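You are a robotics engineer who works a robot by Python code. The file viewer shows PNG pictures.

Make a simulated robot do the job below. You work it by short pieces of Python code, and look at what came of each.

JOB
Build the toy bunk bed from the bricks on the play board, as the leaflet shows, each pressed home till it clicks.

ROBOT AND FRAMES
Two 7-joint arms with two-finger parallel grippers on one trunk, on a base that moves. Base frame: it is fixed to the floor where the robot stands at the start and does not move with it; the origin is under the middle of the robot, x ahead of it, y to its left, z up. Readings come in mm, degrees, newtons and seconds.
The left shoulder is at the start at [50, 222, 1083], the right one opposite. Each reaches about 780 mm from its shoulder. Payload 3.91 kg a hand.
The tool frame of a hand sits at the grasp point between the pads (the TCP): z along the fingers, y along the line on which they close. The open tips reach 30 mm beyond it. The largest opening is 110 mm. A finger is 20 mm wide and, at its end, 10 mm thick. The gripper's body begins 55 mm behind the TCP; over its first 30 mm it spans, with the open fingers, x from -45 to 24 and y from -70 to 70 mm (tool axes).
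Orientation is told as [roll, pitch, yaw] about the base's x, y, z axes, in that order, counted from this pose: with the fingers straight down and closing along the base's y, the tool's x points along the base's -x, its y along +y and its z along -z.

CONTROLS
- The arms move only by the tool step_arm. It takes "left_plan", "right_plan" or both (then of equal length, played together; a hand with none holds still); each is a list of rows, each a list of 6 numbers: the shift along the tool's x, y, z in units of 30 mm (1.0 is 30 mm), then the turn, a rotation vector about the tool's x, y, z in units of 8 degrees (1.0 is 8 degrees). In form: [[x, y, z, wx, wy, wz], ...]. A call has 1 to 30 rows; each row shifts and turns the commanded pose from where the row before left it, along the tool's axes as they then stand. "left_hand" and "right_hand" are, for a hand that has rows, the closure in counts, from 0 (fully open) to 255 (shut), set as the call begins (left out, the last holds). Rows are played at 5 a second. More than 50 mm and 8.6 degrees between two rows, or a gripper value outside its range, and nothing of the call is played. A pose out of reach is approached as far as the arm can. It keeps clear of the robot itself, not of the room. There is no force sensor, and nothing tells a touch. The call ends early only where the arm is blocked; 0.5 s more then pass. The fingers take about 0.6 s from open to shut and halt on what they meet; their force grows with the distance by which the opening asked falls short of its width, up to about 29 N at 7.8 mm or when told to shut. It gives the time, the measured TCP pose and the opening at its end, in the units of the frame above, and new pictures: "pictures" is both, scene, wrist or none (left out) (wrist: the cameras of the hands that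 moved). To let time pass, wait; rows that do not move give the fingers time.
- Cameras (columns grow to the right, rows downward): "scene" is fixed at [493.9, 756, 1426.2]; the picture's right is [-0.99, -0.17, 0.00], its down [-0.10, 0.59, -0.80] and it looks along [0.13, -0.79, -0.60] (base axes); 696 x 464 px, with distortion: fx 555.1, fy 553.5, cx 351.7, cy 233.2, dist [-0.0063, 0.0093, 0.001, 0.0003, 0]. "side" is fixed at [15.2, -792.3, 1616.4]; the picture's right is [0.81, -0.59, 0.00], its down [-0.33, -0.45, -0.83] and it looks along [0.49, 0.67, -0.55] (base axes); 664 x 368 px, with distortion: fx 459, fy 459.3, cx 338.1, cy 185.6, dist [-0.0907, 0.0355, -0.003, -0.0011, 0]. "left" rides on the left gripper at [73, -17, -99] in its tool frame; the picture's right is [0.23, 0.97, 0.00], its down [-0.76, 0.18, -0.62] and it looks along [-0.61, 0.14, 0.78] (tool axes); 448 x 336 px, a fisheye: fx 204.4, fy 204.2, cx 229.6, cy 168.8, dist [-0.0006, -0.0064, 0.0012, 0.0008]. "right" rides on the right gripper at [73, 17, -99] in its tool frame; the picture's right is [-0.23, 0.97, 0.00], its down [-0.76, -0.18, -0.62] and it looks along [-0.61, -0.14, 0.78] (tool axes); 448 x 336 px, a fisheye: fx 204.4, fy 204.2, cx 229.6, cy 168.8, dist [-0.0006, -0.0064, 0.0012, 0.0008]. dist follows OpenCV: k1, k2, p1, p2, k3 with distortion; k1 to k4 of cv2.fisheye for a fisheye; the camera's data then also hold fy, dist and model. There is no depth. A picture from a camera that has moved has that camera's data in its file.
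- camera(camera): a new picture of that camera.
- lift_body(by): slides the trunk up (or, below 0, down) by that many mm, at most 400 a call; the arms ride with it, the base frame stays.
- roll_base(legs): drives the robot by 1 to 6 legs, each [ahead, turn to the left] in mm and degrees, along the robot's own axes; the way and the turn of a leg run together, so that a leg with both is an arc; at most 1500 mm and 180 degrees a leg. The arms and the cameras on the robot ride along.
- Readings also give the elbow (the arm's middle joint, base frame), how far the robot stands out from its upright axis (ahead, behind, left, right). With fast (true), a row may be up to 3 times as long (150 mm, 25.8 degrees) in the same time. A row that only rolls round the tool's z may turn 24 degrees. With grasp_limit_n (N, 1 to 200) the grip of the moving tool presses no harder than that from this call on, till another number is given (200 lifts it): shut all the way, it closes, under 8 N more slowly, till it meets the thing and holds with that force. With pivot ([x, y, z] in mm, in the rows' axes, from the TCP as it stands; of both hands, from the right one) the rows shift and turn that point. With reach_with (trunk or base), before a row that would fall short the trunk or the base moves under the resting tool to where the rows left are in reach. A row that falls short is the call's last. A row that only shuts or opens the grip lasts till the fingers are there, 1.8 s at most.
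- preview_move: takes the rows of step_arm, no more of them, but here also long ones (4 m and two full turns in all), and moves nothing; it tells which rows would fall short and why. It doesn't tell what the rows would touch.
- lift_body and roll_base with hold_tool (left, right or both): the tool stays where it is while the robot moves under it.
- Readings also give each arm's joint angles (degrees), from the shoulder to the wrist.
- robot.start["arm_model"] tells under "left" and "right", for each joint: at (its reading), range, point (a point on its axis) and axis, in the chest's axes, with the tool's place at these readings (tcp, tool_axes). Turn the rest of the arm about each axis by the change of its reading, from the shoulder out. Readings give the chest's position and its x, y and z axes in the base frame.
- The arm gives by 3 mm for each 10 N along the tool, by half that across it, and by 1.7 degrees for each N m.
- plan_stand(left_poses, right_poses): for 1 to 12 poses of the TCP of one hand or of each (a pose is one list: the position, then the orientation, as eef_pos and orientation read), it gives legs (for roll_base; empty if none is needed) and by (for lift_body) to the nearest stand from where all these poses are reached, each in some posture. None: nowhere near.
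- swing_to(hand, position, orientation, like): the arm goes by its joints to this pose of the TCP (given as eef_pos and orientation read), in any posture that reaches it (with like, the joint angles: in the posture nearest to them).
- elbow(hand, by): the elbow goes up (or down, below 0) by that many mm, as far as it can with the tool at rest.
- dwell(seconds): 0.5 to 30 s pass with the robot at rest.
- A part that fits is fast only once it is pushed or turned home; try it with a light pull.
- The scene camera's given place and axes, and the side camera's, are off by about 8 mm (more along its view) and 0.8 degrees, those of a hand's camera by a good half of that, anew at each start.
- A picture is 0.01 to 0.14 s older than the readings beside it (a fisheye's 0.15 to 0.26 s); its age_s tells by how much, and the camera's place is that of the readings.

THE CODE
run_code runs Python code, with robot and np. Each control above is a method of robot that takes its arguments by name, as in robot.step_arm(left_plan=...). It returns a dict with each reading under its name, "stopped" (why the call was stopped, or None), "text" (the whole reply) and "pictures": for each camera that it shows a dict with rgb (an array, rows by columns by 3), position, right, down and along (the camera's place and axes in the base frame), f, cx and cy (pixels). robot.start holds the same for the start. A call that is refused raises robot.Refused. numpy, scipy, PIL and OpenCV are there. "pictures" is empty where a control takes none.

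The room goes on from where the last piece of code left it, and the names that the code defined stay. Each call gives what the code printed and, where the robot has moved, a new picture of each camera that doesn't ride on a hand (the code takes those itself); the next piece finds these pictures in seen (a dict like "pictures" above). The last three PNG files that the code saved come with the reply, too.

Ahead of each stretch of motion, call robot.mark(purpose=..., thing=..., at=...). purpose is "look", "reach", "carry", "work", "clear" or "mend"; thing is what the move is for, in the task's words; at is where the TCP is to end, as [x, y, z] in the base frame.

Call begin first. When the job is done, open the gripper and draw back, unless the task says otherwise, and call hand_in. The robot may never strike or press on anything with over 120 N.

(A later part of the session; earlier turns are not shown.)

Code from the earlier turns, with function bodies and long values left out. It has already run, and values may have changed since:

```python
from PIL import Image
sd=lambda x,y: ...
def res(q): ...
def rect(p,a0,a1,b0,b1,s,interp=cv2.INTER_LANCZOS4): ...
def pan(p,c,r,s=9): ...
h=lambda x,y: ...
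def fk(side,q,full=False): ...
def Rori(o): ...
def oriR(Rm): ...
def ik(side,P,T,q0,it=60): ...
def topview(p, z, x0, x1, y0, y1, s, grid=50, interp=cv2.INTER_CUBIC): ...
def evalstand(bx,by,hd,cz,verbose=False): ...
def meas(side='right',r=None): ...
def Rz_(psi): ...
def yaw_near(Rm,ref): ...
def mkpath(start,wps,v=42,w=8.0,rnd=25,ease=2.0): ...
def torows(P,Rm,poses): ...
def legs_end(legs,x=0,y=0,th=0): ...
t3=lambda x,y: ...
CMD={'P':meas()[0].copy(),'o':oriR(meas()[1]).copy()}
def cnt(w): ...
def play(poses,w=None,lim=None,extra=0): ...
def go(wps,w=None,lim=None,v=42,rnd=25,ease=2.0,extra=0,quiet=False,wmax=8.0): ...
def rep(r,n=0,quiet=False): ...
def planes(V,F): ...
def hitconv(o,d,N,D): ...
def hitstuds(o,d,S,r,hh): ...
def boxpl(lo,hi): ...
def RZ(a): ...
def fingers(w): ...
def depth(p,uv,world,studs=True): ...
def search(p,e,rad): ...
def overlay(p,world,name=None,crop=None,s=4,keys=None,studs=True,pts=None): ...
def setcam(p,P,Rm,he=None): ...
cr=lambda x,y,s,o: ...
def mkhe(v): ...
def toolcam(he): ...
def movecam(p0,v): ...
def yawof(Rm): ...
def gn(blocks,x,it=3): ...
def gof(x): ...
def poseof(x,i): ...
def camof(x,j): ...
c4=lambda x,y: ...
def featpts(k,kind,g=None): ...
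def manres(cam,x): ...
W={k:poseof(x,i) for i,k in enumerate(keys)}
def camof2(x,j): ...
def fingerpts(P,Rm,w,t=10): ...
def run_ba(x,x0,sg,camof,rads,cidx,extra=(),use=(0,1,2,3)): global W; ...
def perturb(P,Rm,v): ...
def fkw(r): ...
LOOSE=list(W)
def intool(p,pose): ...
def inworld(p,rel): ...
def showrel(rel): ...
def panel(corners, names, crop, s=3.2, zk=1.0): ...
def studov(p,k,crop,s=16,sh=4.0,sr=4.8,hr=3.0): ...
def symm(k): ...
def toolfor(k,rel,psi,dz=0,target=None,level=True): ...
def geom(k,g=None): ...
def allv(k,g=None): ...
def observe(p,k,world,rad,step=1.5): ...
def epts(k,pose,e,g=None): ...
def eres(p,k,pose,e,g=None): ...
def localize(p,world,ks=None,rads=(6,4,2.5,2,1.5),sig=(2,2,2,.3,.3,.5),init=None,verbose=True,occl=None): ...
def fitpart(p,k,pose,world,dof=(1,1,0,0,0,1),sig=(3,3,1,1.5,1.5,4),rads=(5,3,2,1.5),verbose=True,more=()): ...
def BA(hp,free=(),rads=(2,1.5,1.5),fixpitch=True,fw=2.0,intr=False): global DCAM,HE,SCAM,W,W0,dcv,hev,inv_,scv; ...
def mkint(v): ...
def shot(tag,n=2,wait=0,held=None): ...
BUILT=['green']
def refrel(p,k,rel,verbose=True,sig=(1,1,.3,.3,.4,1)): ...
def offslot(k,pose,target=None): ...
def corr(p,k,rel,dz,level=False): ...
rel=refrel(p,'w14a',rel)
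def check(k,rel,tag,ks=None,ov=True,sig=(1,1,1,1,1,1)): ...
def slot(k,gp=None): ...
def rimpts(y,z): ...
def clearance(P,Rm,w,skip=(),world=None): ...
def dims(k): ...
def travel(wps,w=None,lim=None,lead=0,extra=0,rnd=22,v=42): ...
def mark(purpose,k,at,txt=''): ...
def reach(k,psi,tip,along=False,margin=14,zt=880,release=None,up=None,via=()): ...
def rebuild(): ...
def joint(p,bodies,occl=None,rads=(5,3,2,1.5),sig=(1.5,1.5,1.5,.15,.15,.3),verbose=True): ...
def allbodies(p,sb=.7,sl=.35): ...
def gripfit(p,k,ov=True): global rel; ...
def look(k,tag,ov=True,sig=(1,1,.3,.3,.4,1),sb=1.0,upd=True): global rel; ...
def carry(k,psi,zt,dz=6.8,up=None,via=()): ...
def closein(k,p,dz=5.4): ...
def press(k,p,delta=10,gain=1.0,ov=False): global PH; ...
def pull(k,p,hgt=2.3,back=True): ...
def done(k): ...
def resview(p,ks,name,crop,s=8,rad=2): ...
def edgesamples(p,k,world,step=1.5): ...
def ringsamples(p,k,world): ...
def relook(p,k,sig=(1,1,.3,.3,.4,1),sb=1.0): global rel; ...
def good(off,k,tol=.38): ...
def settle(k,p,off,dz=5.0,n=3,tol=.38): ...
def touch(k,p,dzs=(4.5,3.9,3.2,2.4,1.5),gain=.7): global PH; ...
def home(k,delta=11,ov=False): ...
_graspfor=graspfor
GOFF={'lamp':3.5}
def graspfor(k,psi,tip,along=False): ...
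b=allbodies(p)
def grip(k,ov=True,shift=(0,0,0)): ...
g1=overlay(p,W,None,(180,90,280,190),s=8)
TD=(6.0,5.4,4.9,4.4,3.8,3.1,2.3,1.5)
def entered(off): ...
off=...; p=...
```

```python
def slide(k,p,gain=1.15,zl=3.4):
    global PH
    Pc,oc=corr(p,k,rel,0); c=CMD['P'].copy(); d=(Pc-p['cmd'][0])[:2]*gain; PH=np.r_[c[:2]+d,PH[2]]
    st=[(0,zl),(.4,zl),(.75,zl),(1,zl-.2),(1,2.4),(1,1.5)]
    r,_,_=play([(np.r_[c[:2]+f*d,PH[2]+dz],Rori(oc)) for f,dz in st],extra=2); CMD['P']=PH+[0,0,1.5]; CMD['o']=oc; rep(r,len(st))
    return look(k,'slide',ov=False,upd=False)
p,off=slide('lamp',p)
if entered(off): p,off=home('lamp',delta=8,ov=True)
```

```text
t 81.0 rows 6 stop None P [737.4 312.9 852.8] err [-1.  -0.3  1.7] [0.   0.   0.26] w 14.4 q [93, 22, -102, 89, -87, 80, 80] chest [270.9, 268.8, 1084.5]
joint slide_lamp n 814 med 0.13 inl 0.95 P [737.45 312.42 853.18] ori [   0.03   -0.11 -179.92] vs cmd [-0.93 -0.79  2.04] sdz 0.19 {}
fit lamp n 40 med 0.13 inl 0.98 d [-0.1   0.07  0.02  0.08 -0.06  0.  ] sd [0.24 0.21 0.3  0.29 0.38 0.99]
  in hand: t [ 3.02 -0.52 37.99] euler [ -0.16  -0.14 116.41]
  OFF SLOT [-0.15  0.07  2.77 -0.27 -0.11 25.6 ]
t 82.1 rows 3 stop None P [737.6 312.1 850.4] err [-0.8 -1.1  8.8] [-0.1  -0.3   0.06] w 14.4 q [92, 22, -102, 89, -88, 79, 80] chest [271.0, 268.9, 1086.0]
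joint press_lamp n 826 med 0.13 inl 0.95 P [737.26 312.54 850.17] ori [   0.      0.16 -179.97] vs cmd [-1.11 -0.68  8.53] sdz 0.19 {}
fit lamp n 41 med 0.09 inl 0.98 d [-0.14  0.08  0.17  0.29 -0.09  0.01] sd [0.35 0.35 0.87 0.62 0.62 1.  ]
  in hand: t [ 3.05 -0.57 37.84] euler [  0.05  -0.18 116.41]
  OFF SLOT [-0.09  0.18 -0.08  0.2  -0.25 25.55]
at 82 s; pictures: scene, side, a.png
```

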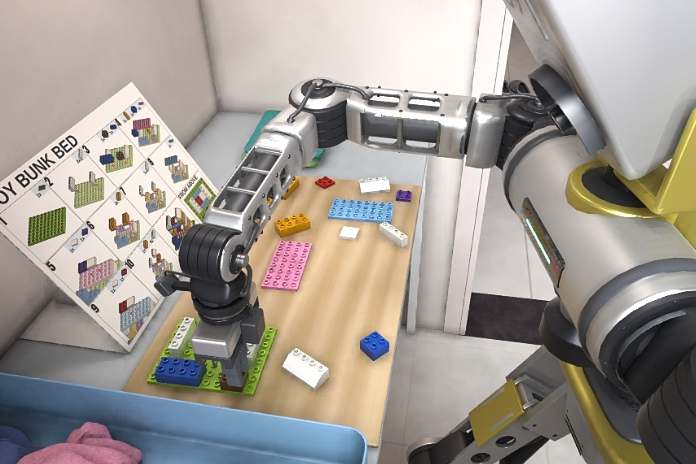

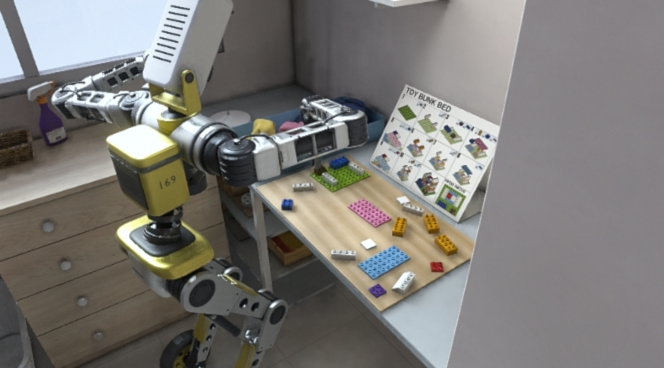

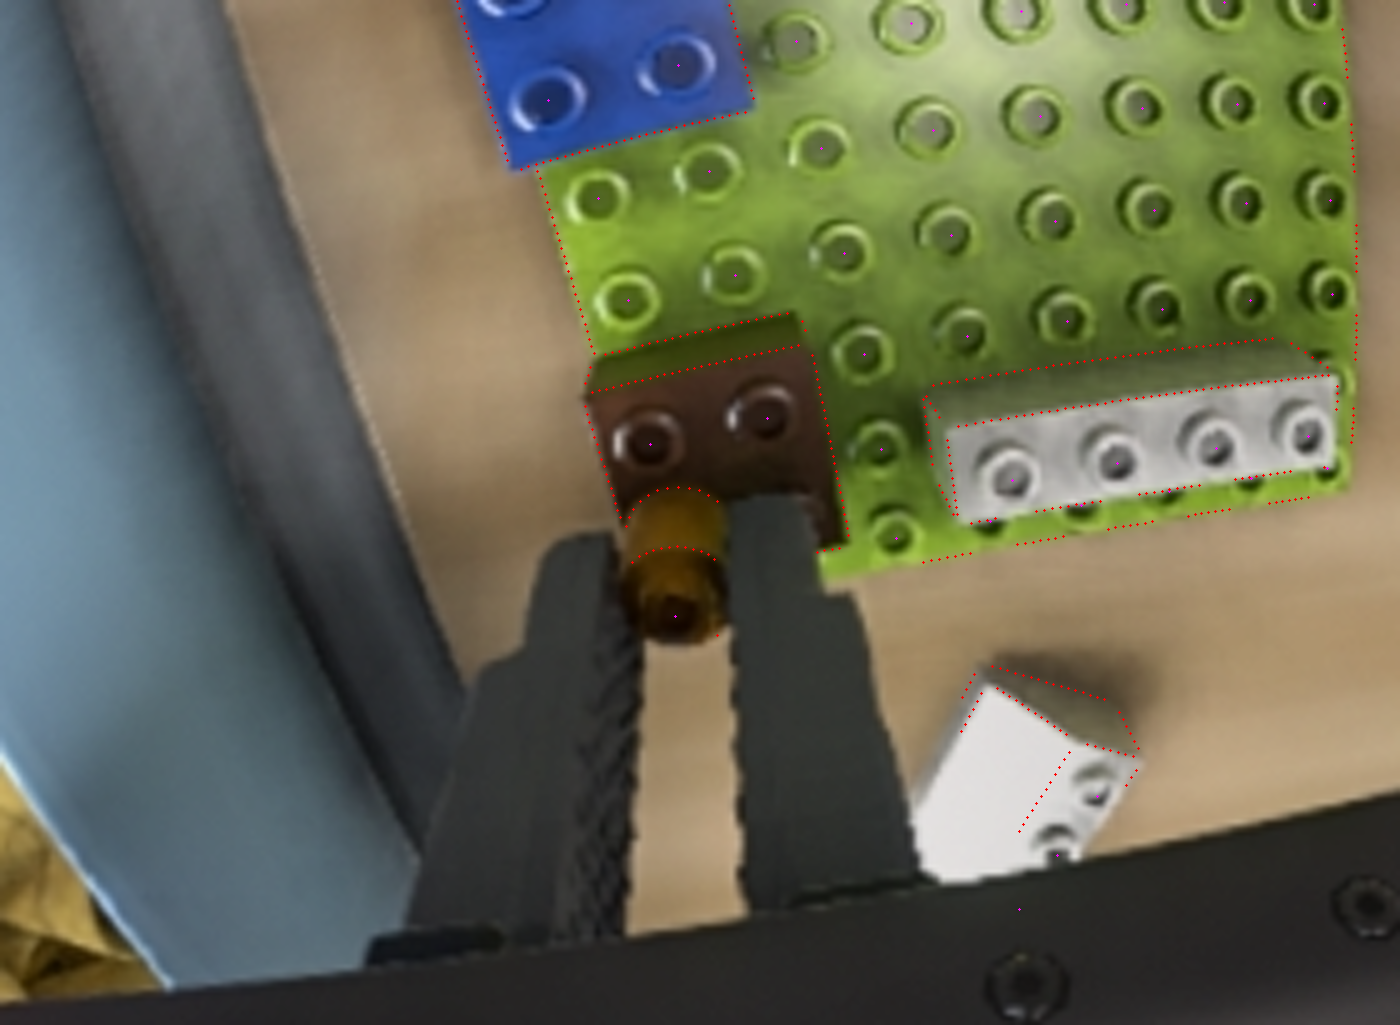

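```python
def softpull(k,p,hgt=2.0,lim=2):
    zs=p['tool'][0][2]-.3; o=CMD['o'].copy(); xy=CMD['P'][:2].copy()
    mark('work',k,np.r_[xy,zs+hgt],': light pull to check it')
    go([(np.r_[xy,zs-.3],o)],v=5,ease=.01,quiet=True)
    go([(np.r_[xy,zs+hgt],o)],w=0,lim=lim,v=1.3,ease=.01,extra=2)
    q=shot('pull_'+k,held={k:rel}); wd={a:W[a] for a in BUILT}
    localize(q,wd,occl={k:rel},init=p['tool'],sig=(2,2,3,1.5,1.5,1.5),rads=(4,2.5,2,1.5))
    r2=refrel(q,k,rel,sig=(1,1,2,1,1,1)); off=offslot(k,inworld(q,r2))
    print('  hand rose by (reading)',round(q['Pm'][2]-p['Pm'][2],1),'; part against the build',off,'slip',(r2[0]-rel[0]).round(2))
    ok=abs(off[2])<.8
    if ok: go([(np.r_[xy,zs-.2],o)],v=3,ease=.01,quiet=True); done(k)
    return ok
print(softpull('lamp',p))
for ps in (-132,-222): 
    Pg,y,wd=graspfor('blue22',ps,7.5); print(Pg,y,clearance(Pg,Rz_(y),46,skip=('blue22',)))
for ps in (-180,-90): print(ps,clearance(slot('blue22')[0]+[0,0,37.5],Rz_(ps),38,skip=('blue22',)))
```

```text
t 83.6 rows 2 stop None P [737.6 311.8 850.8] err [-0.8 -1.4 -1.1] [ 0.1   0.1  -0.44] w 15.5 q [92, 22, -101, 89, -87, 80, 80] chest [271.9, 268.2, 1084.9]
picture still changing 0.015890731292517005
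loc pull_lamp n 722 med 0.13 inl 0.94 P [737.46 312.56 850.31] ori [  0.12  -0.14 179.55] vs cmd [-0.92 -0.65 -1.56] sd [0.14 0.13 0.24]
fit lamp n 44 med 0.1 inl 0.98 d [-0.1   0.18  0.43  0.45 -0.26  0.01] sd [0.45 0.48 1.3  0.8  0.83 1.  ]
  hand rose by (reading) 1.0 ; part against the build [ 0.05  0.1   0.31  0.03 -0.38 25.08] slip [ 0.2  -0.16 -0.43]
True
[561.21047967 208.90202803 824.03209957] -131.34418722824188 [(76.2, 'slopeA'), (135.4, 'w14b')]
[561.21047967 208.90202803 824.03209957] -221.34418722824188 [(44.0, 'slopeA'), (136.2, 'w14b')]
-180 [(7.6, 'blue24'), (7.6, 'w14a'), (23.2, 'green')]
-90 [(4.0, 'blue24'), (23.2, 'green'), (23.3, 'w14a')]
at 84 s; pictures: scene, side
```

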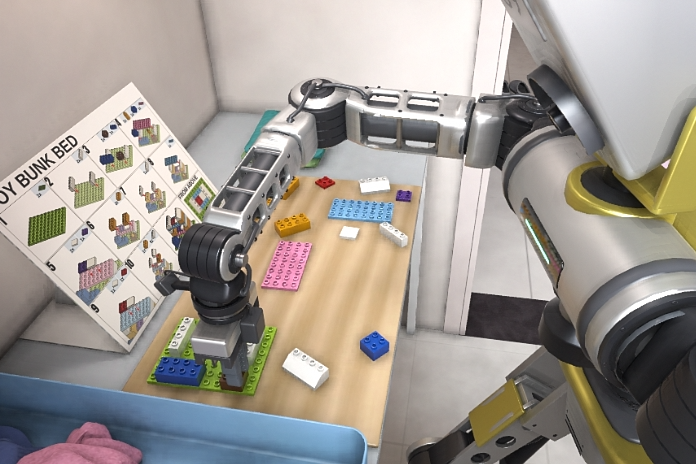

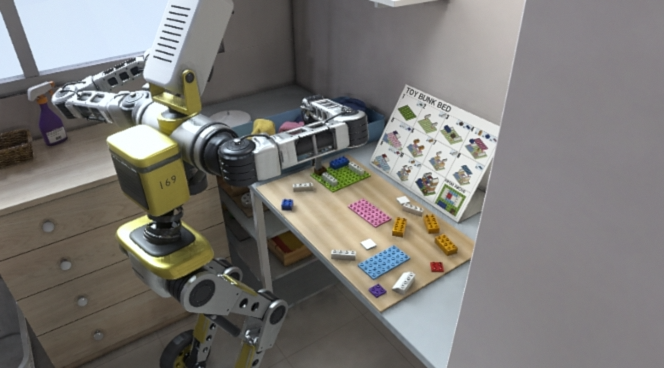

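```python
OFFG=np.array([-.6,-.4,.8]); OFFB=np.array([-1.0,-.5,.6])
reach('blue22',-132,7.5,margin=12,zt=868,up=888)
p=grip('blue22',ov=False)
assert abs(rel[0][1]+.5)<1 and 35<rel[0][2]<40.5
p,off=carry('blue22',-180,890,up=870,via=[([650,235,888],-148)])
```

```text
grasp [561.2 208.9 824. ] -131.3 [(76.0, 'slopeA'), (135.4, 'w14b')]
t 86.9 rows 11 stop None P [560.1 208.1 822.7] err [-1.7 -1.2 -0.5] [-0.07 -0.08  0.04] w 44.1 q [91, 41, -110, 138, -104, 77, 62] chest [273.2, 268.6, 1085.6]
t 87.9 rows 1 stop None P [560.2 208.4 822.4] err [-1.6 -0.9 -0.8] [-0.07 -0.08  0.04] w 30.3 q [91, 41, -109, 137, -104, 77, 62] chest [273.2, 268.6, 1085.6]
joint grip_blue22 n 138 med 0.1 inl 0.99 P [561.09 207.77 823.87] ori [   0.07   -0.05 -131.41] vs cmd [-0.72 -1.53  0.64] sdz 0.43 {'blue22': [-0.1, -0.7, -0.1]}
  in hand: t [ 0.41 -0.63 37.33] euler [  0.07  -0.05 179.97]
place [845.2 306.4 855.9] [   0.     0.  -179.1] finger room when home [(4.7, 'blue24'), (10.0, 'w14a'), (23.0, 'green')]
t 90.8 rows 11 stop None P [843.3 305.5 856.9] err [-1.9 -0.9  1. ] [ 0.    0.   -0.22] w 30.3 q [90, 14, -100, 57, -84, 82, 56] chest [270.9, 269.3, 1086.0]
joint hover_blue22 n 517 med 0.12 inl 0.97 P [842.85 306.44 856.76] ori [   0.03   -0.11 -179.35] vs cmd [-2.37  0.04  0.81] sdz 0.23 {}
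fit blue22 n 150 med 0.17 inl 0.97 d [ 0.08 -0.22  0.06 -0.03 -0.43  0.09] sd [0.15 0.18 0.26 0.29 0.3  0.45]
  in hand: t [ 0.55 -0.41 37.27] euler [   0.05   -0.47 -179.94]
  OFF SLOT [-1.24  0.43  7.07  0.01 -0.36 -0.41]
at 91 s; pictures: scene, side, a.png
```

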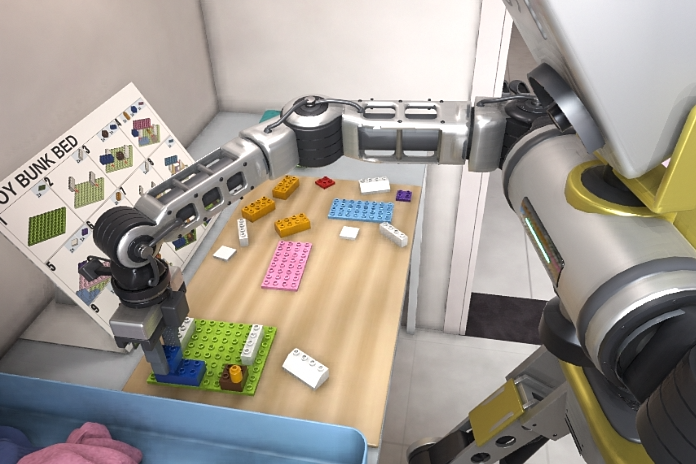

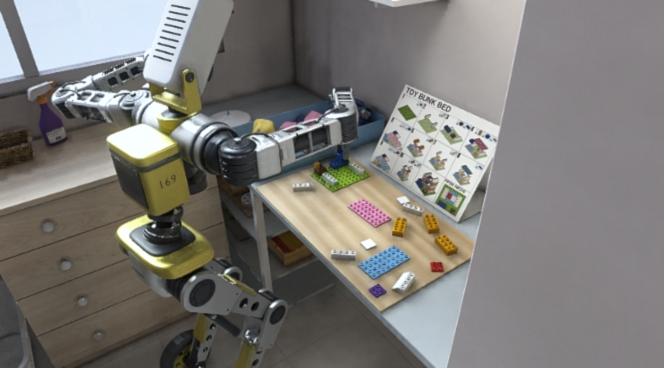

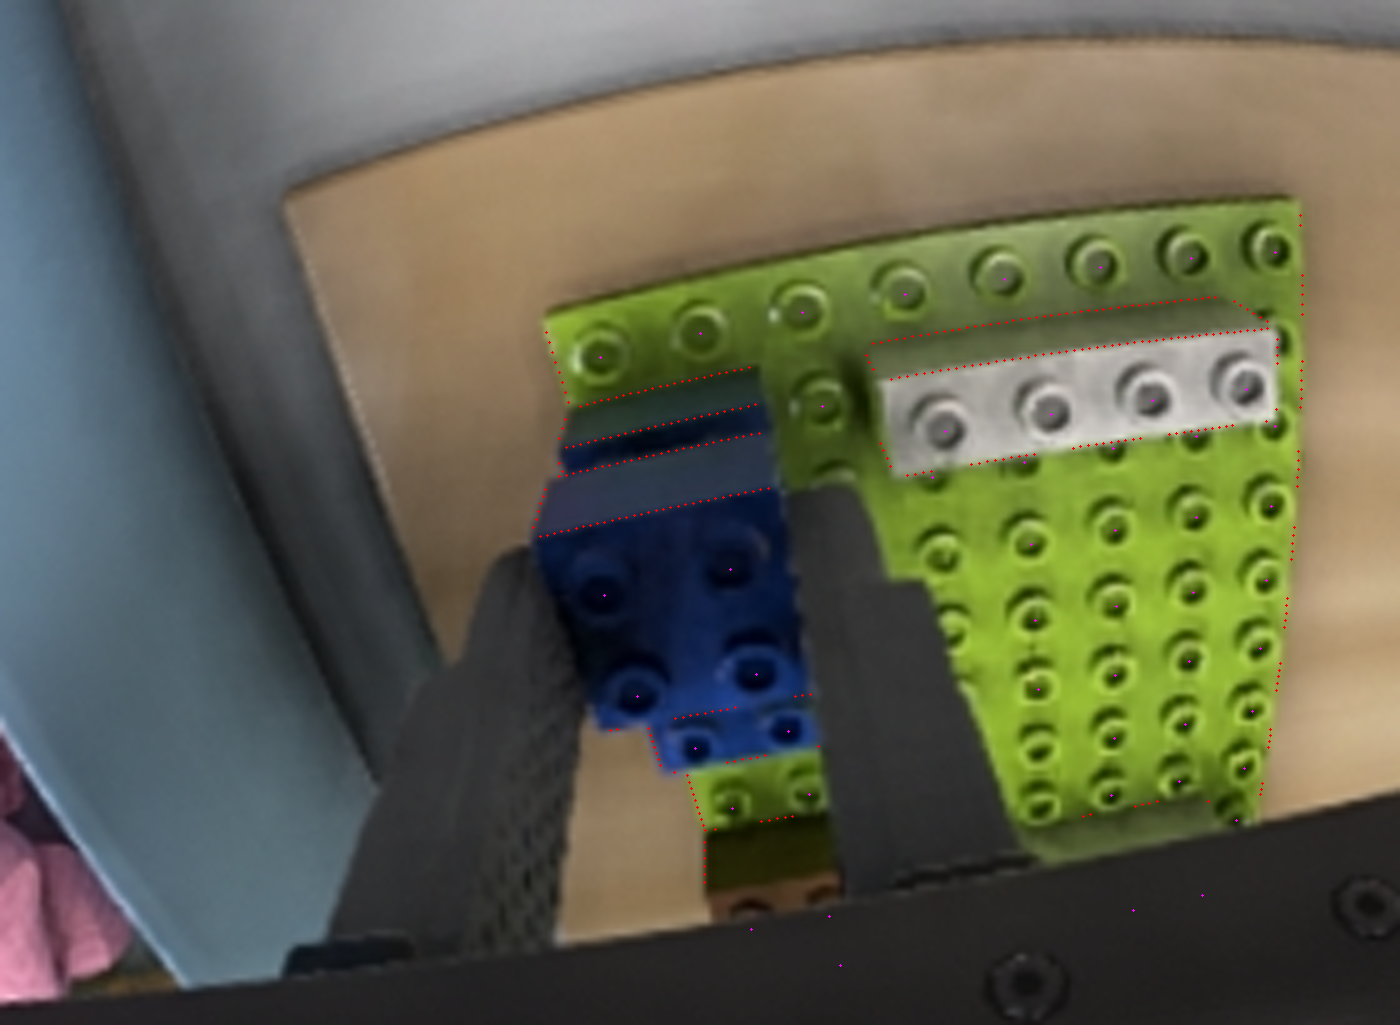

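```python
def seat(k,p,delta=11,n=2,gain=.9,ov=False,dzs=TD):
    p,off=touch(k,p,dzs=dzs,gain=gain)
    for i in range(n):
        if entered(off): break
        p,off=slide(k,p)
    if not entered(off): print('NOT ENTERED'); return p,off,False
    p,off=home(k,delta,ov=ov)
    return p,off,abs(off[2])<.6
p,off,ok=seat('blue22',p)
if ok: print(pull('blue22',p))
```

```text
t 92.9 rows 8 stop None P [845.4 305.9 852.5] err [-1.  -0.1  2.1] [ 0.    0.   -0.22] w 30.3 q [90, 13, -100, 56, -85, 82, 55] chest [270.6, 269.3, 1086.0]
joint touch_blue22 n 494 med 0.11 inl 0.98 P [844.64 305.81 852.52] ori [   0.02   -0.06 -178.95] vs cmd [-1.71 -0.22  2.14] sdz 0.23 {'build': [0.6, -0.1, -0.0]}
fit blue22 n 133 med 0.07 inl 0.98 d [-0.02 -0.01  0.01 -0.02 -0.11 -0.06] sd [0.15 0.17 0.28 0.29 0.3  0.44]
  in hand: t [ 0.55 -0.4  37.26] euler [   0.03   -0.58 -179.99]
  OFF SLOT [-0.1  -0.12  2.85  0.   -0.52 -0.02]
t 94.2 rows 4 stop None P [844.7 304.9 849.6] err [-1.7 -1.1 11.7] [ 0.1  -0.1  -0.32] w 30.3 q [89, 13, -100, 56, -85, 81, 54] chest [270.0, 267.8, 1086.4]
joint press_blue22 n 474 med 0.11 inl 0.97 P [844.65 305.53 849.36] ori [  -0.06    0.02 -179.02] vs cmd [-1.7  -0.5  11.48] sdz 0.22 {}
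fit blue22 n 89 med 0.09 inl 0.97 d [-0.15  0.05 -0.11 -0.1   0.05 -0.03] sd [0.37 0.25 0.65 0.62 0.58 0.55]
  in hand: t [ 0.4  -0.44 37.39] euler [  -0.05   -0.42 -179.97]
  OFF SLOT [-0.16 -0.06 -0.44  0.01 -0.44 -0.07]
t 95.5 rows 4 stop None P [844.2 305.5 852.4] err [-2.2 -0.5  1. ] [ 0.1   0.   -0.12] w 30.3 q [90, 14, -100, 57, -85, 82, 55] chest [272.5, 268.1, 1085.8]
loc pull_blue22 n 469 med 0.11 inl 0.97 P [844.7  305.59 849.17] ori [   0.03   -0.14 -179.02] vs cmd [-1.65 -0.45 -2.19] sd [0.16 0.2  0.27]
fit blue22 n 87 med 0.09 inl 0.98 d [-0.18  0.04 -0.14 -0.16  0.1  -0.03] sd [0.46 0.29 0.8  0.82 0.72 0.6 ]
  hand rose by (reading) 2.5 ; part against the build [-0.25 -0.09 -0.65 -0.14 -0.24 -0.07] slip [-0.19 -0.01  0.14]
True
at 96 s; pictures: scene, side
```

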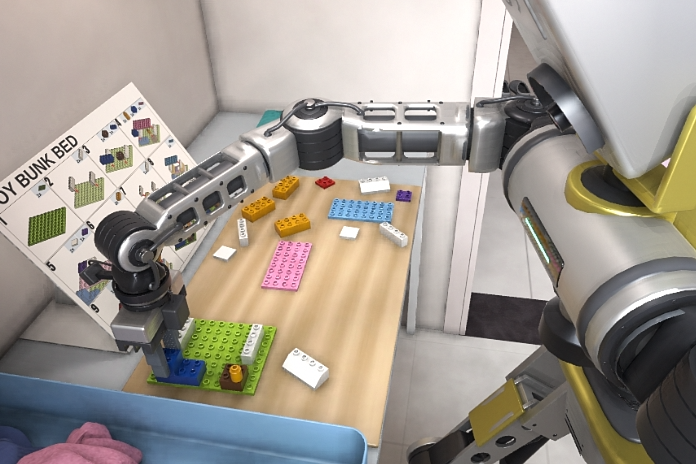

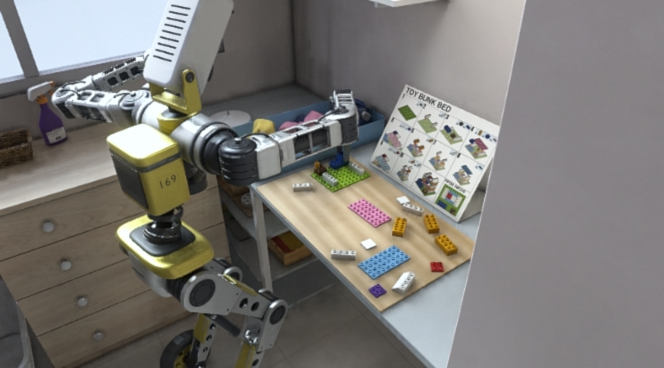

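```python
OFFG=np.array([-.8,-.3,1.0])
reach('pink',-88,-1.6,margin=16,zt=865,up=885,release=42)
go([(CMD['P'],CMD['o'])],quiet=True)
p=shot('at_pink'); b=allbodies(p); b['pink']=(['pink'],1.0); joint(p,b); showrel(intool(p,W['pink']))
overlay(p,W,'a.png',(60,20,400,230),s=4)
```

```text
grasp [743.3  37.7 814.9] -88.5 [(49.3, 'w14c'), (51.2, 'tileA'), (70.1, 'or1')]
t 97.2 rows 3 stop None P [844.5 305.4 869.4] err [-1.9 -0.6 -1.3] [ 0.1   0.   -0.22] w 41.6 q [91, 14, -99, 57, -84, 83, 55] chest [272.4, 268.1, 1085.8]
t 100.5 rows 15 stop None P [743.1  36.8 817.3] err [-1.  -1.2  3.4] [ 0.2   0.01 -0.09] w 79.3 q [89, 68, -105, 106, -94, 76, -40] chest [270.2, 268.9, 1087.5]
joint at_pink n 568 med 0.13 inl 0.97 P [743.41  37.41 818.27] ori [ -0.04   0.14 -88.7 ] vs cmd [-0.65 -0.64  4.34] sdz 0.12 {'pink': [-0.6, -0.4, -0.0]}
  in hand: t [-0.14 -0.7  31.74] euler [  -0.04    0.14 -179.84]
at 101 s; pictures: scene, side, a.png
```

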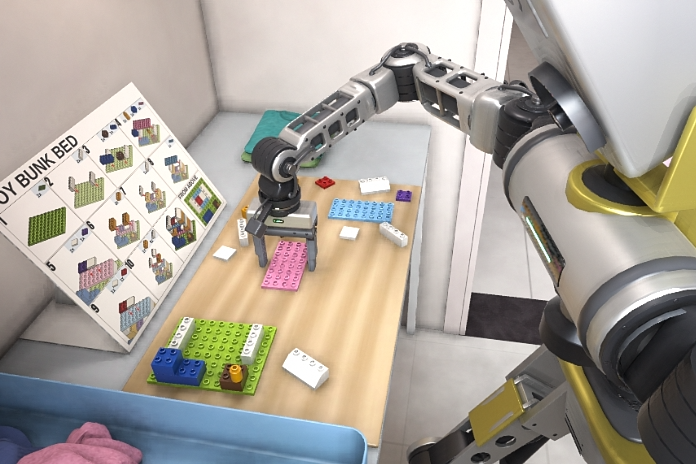

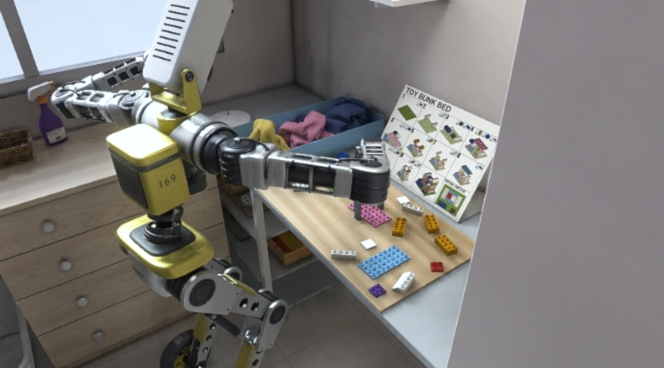

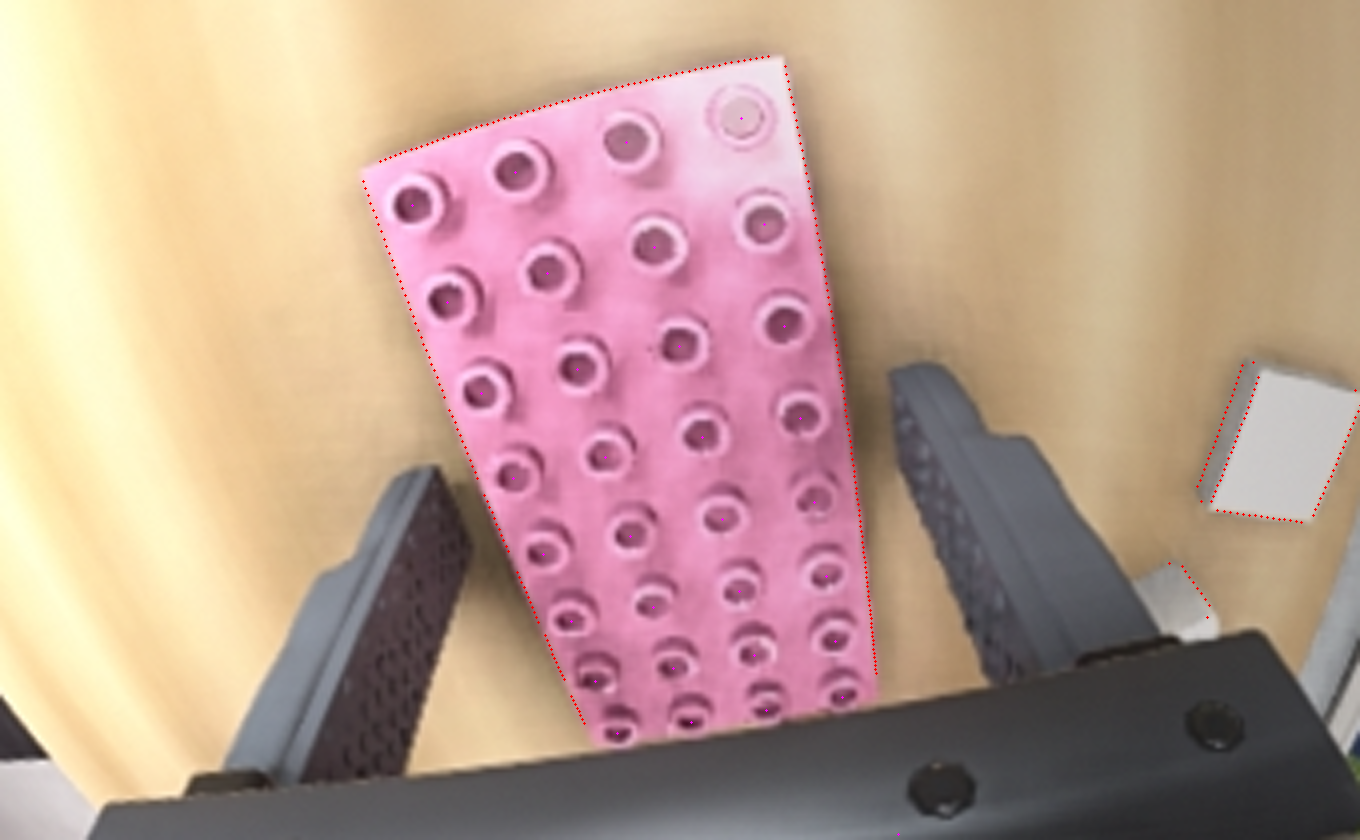

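```python
def fingers(w):
    out=[]
    for s in (1,-1):
        for x,y0,y1,z0,z1 in [(10.3,0,10,-60,32.0),(11,2,19,-60,8)]:
            ys=sorted([s*(w/2+y0),s*(w/2+y1)]); out.append(boxpl([-x,ys[0],z0],[x,ys[1],z1]))
    return out
go([(CMD['P']+[0,0,4.0],CMD['o'])],quiet=True)
p=grip('pink')
```

```text
t 102.4 rows 1 stop None P [740.3  38.  818.2] err [-3.8 -0.   0.3] [ 0.1   0.   -0.09] w 62.9 q [89, 68, -104, 107, -95, 76, -39] chest [271.9, 269.3, 1086.7]
joint grip_pink n 469 med 0.11 inl 0.96 P [742.2   37.75 818.08] ori [ -0.02   0.06 -88.57] vs cmd [-1.86 -0.3   0.15] sdz 0.15 {'pink': [1.3, -0.1, 0.1]}
  in hand: t [-0.64 -0.56 31.55] euler [  -0.02    0.06 -179.89]
at 102 s; pictures: scene, side, g.png
```

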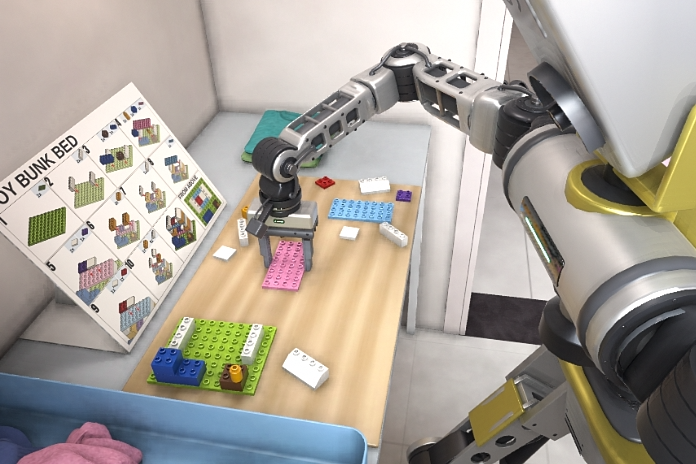

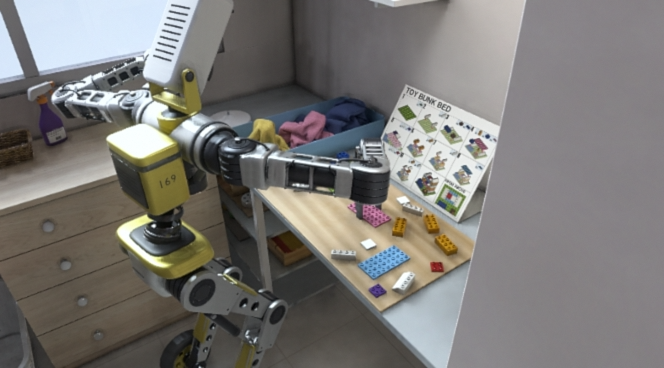

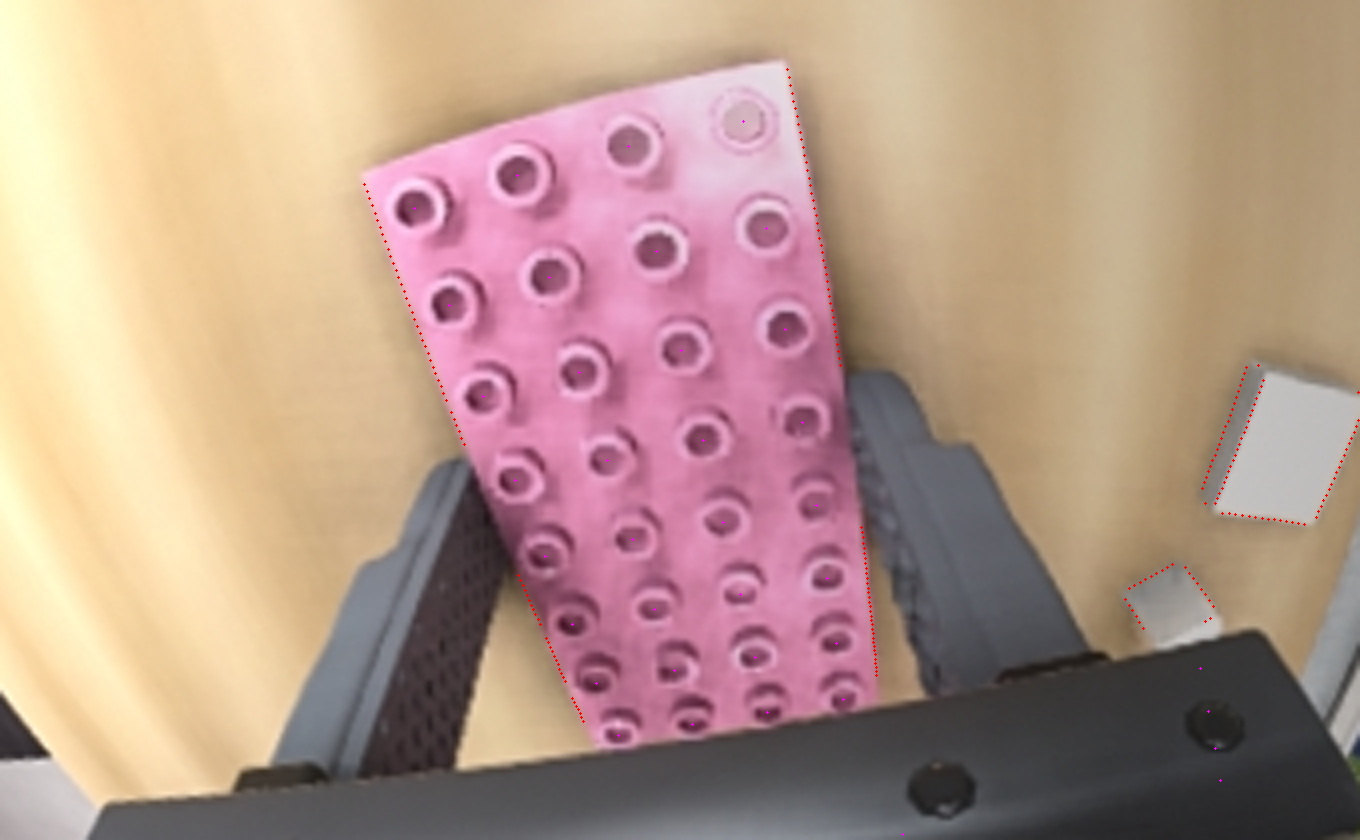

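```python
OFFB=np.array([-1.5,-.3,.6])
p,off=carry('pink',-180,884,up=865,via=[([770,170,886],-160)])
```

```text
place [800.6 240.9 849.9] [   0.    0. -179.] finger room when home [(6.8, 'blue24'), (15.0, 'green'), (21.0, 'blue22')]
t 106.1 rows 15 stop None P [799.  240.1 852.4] err [-1.6 -0.8  2.5] [0.   0.   0.02] w 62.9 q [92, 31, -101, 83, -87, 80, 64] chest [271.8, 268.3, 1085.7]
joint hover_pink n 461 med 0.12 inl 0.94 P [798.51 240.04 851.97] ori [  -0.12    0.03 -179.01] vs cmd [-2.07 -0.9   2.09] sdz 0.15 {}
fit pink n 434 med 0.15 inl 0.94 d [ 0.05  0.    0.21  0.14 -0.07 -0.03] sd [0.1  0.04 0.13 0.22 0.17 0.06]
  in hand: t [-0.58 -0.57 31.34] euler [   0.12   -0.01 -179.92]
  OFF SLOT [-0.43 -0.64  8.5   0.24 -0.04 -0.14]
at 106 s; pictures: scene, side, a.png
```

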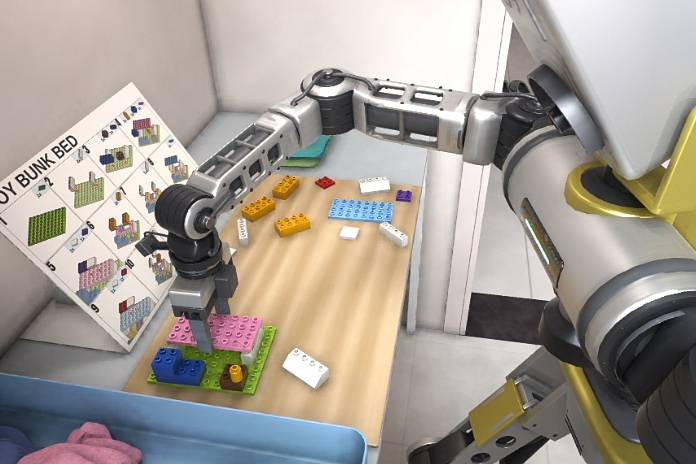

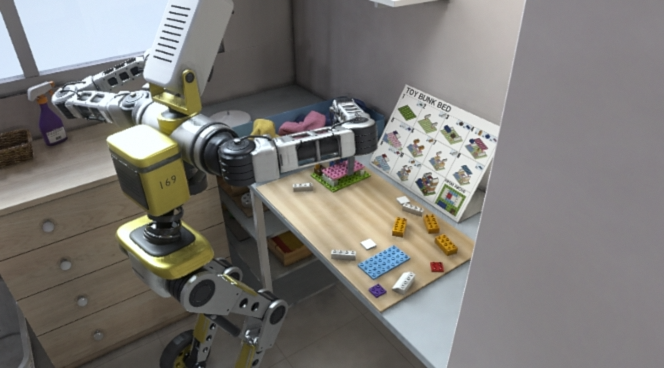

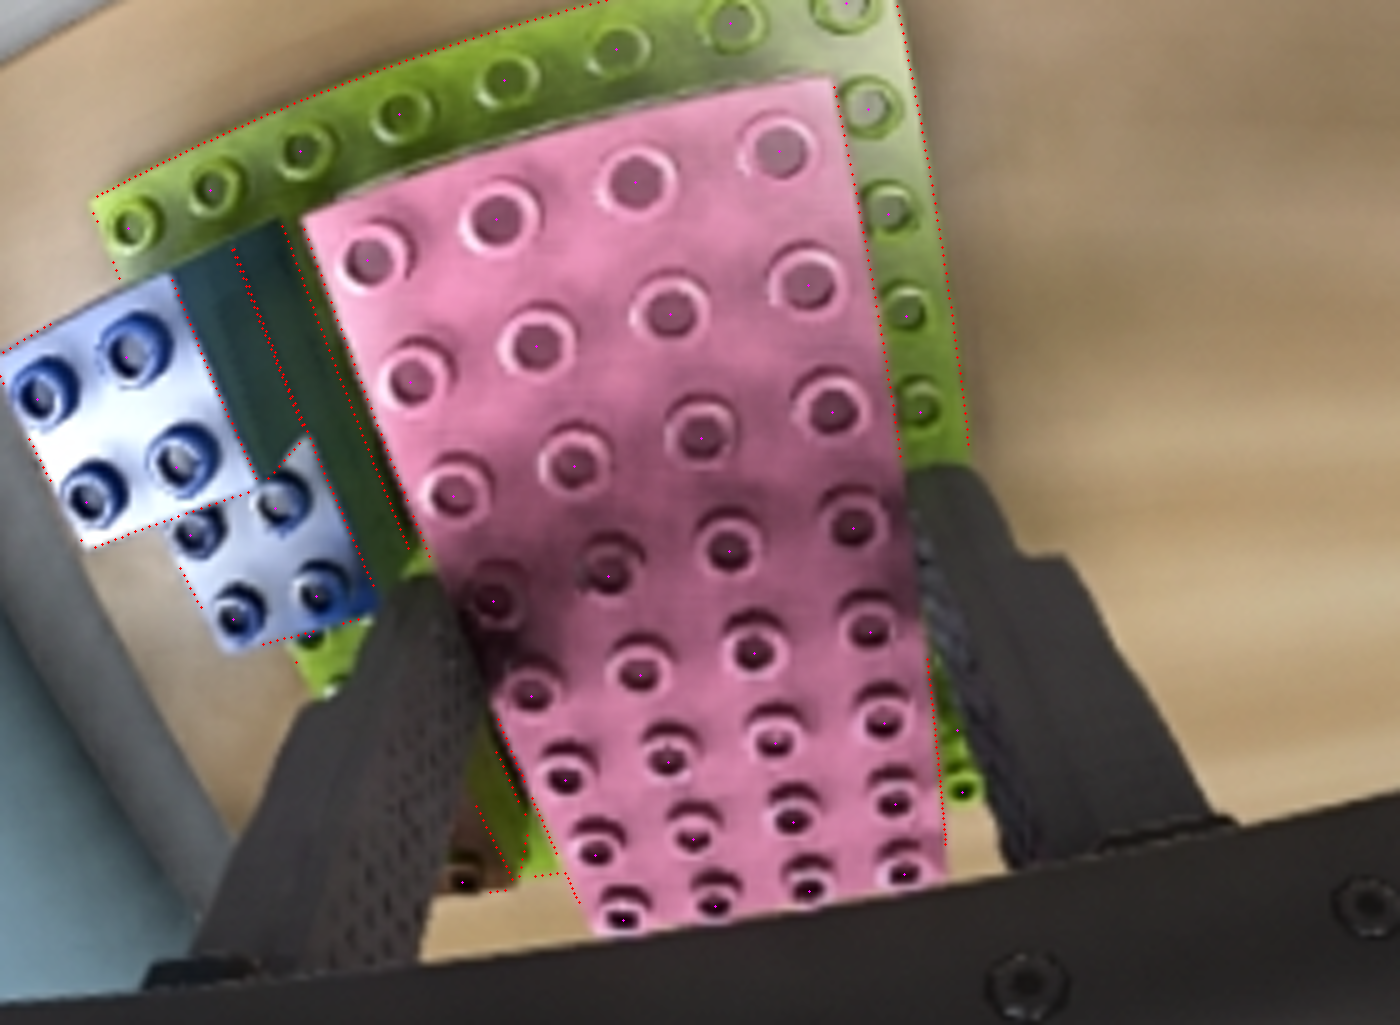

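```python
p,off,ok=seat('pink',p,delta=13,ov=True,dzs=(7,)+TD[:1]+(5.2,4.5,3.8,3.0,2.1,1.2))
overlay(p['scene'],W,'b.png',(140,290,290,400),s=9,keys=['pink','w14b'],studs=False)
```

```text
t 108.2 rows 8 stop None P [798.5 240.3 847.2] err [-2.4 -1.2  4.6] [ 0.   -0.1  -0.02] w 62.9 q [92, 30, -102, 82, -87, 80, 64] chest [271.2, 268.8, 1086.0]
joint touch_pink n 486 med 0.13 inl 0.92 P [799.02 240.37 846.73] ori [  -0.13    0.1  -178.9 ] vs cmd [-1.93 -1.15  4.15] sdz 0.14 {}
fit pink n 434 med 0.16 inl 0.95 d [ 0.04 -0.04  0.07  0.05 -0.03  0.02] sd [0.1  0.04 0.13 0.22 0.17 0.06]
  in hand: t [-0.53 -0.54 31.27] euler [   0.17   -0.04 -179.91]
  OFF SLOT [ 0.25 -0.27  3.33  0.3  -0.15  0.03]
t 109.7 rows 5 stop None P [798.6 240.4 842.7] err [-2.3 -1.1 14.3] [ 0.   -0.2  -0.12] w 62.9 q [91, 30, -102, 82, -88, 79, 64] chest [270.0, 267.7, 1084.9]
joint press_pink n 481 med 0.12 inl 0.93 P [798.88 240.61 843.34] ori [  -0.12    0.23 -179.  ] vs cmd [-2.06 -0.91 14.95] sdz 0.14 {}
fit pink n 433 med 0.15 inl 0.95 d [-0.02 -0.04  0.06  0.03  0.12  0.03] sd [0.11 0.04 0.15 0.3  0.18 0.06]
  in hand: t [-0.61 -0.53 31.28] euler [   0.15    0.11 -179.9 ]
  OFF SLOT [ 0.24 -0.22 -0.08  0.28 -0.12  0.05]
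at 110 s; pictures: scene, side, a.png, b.png
```

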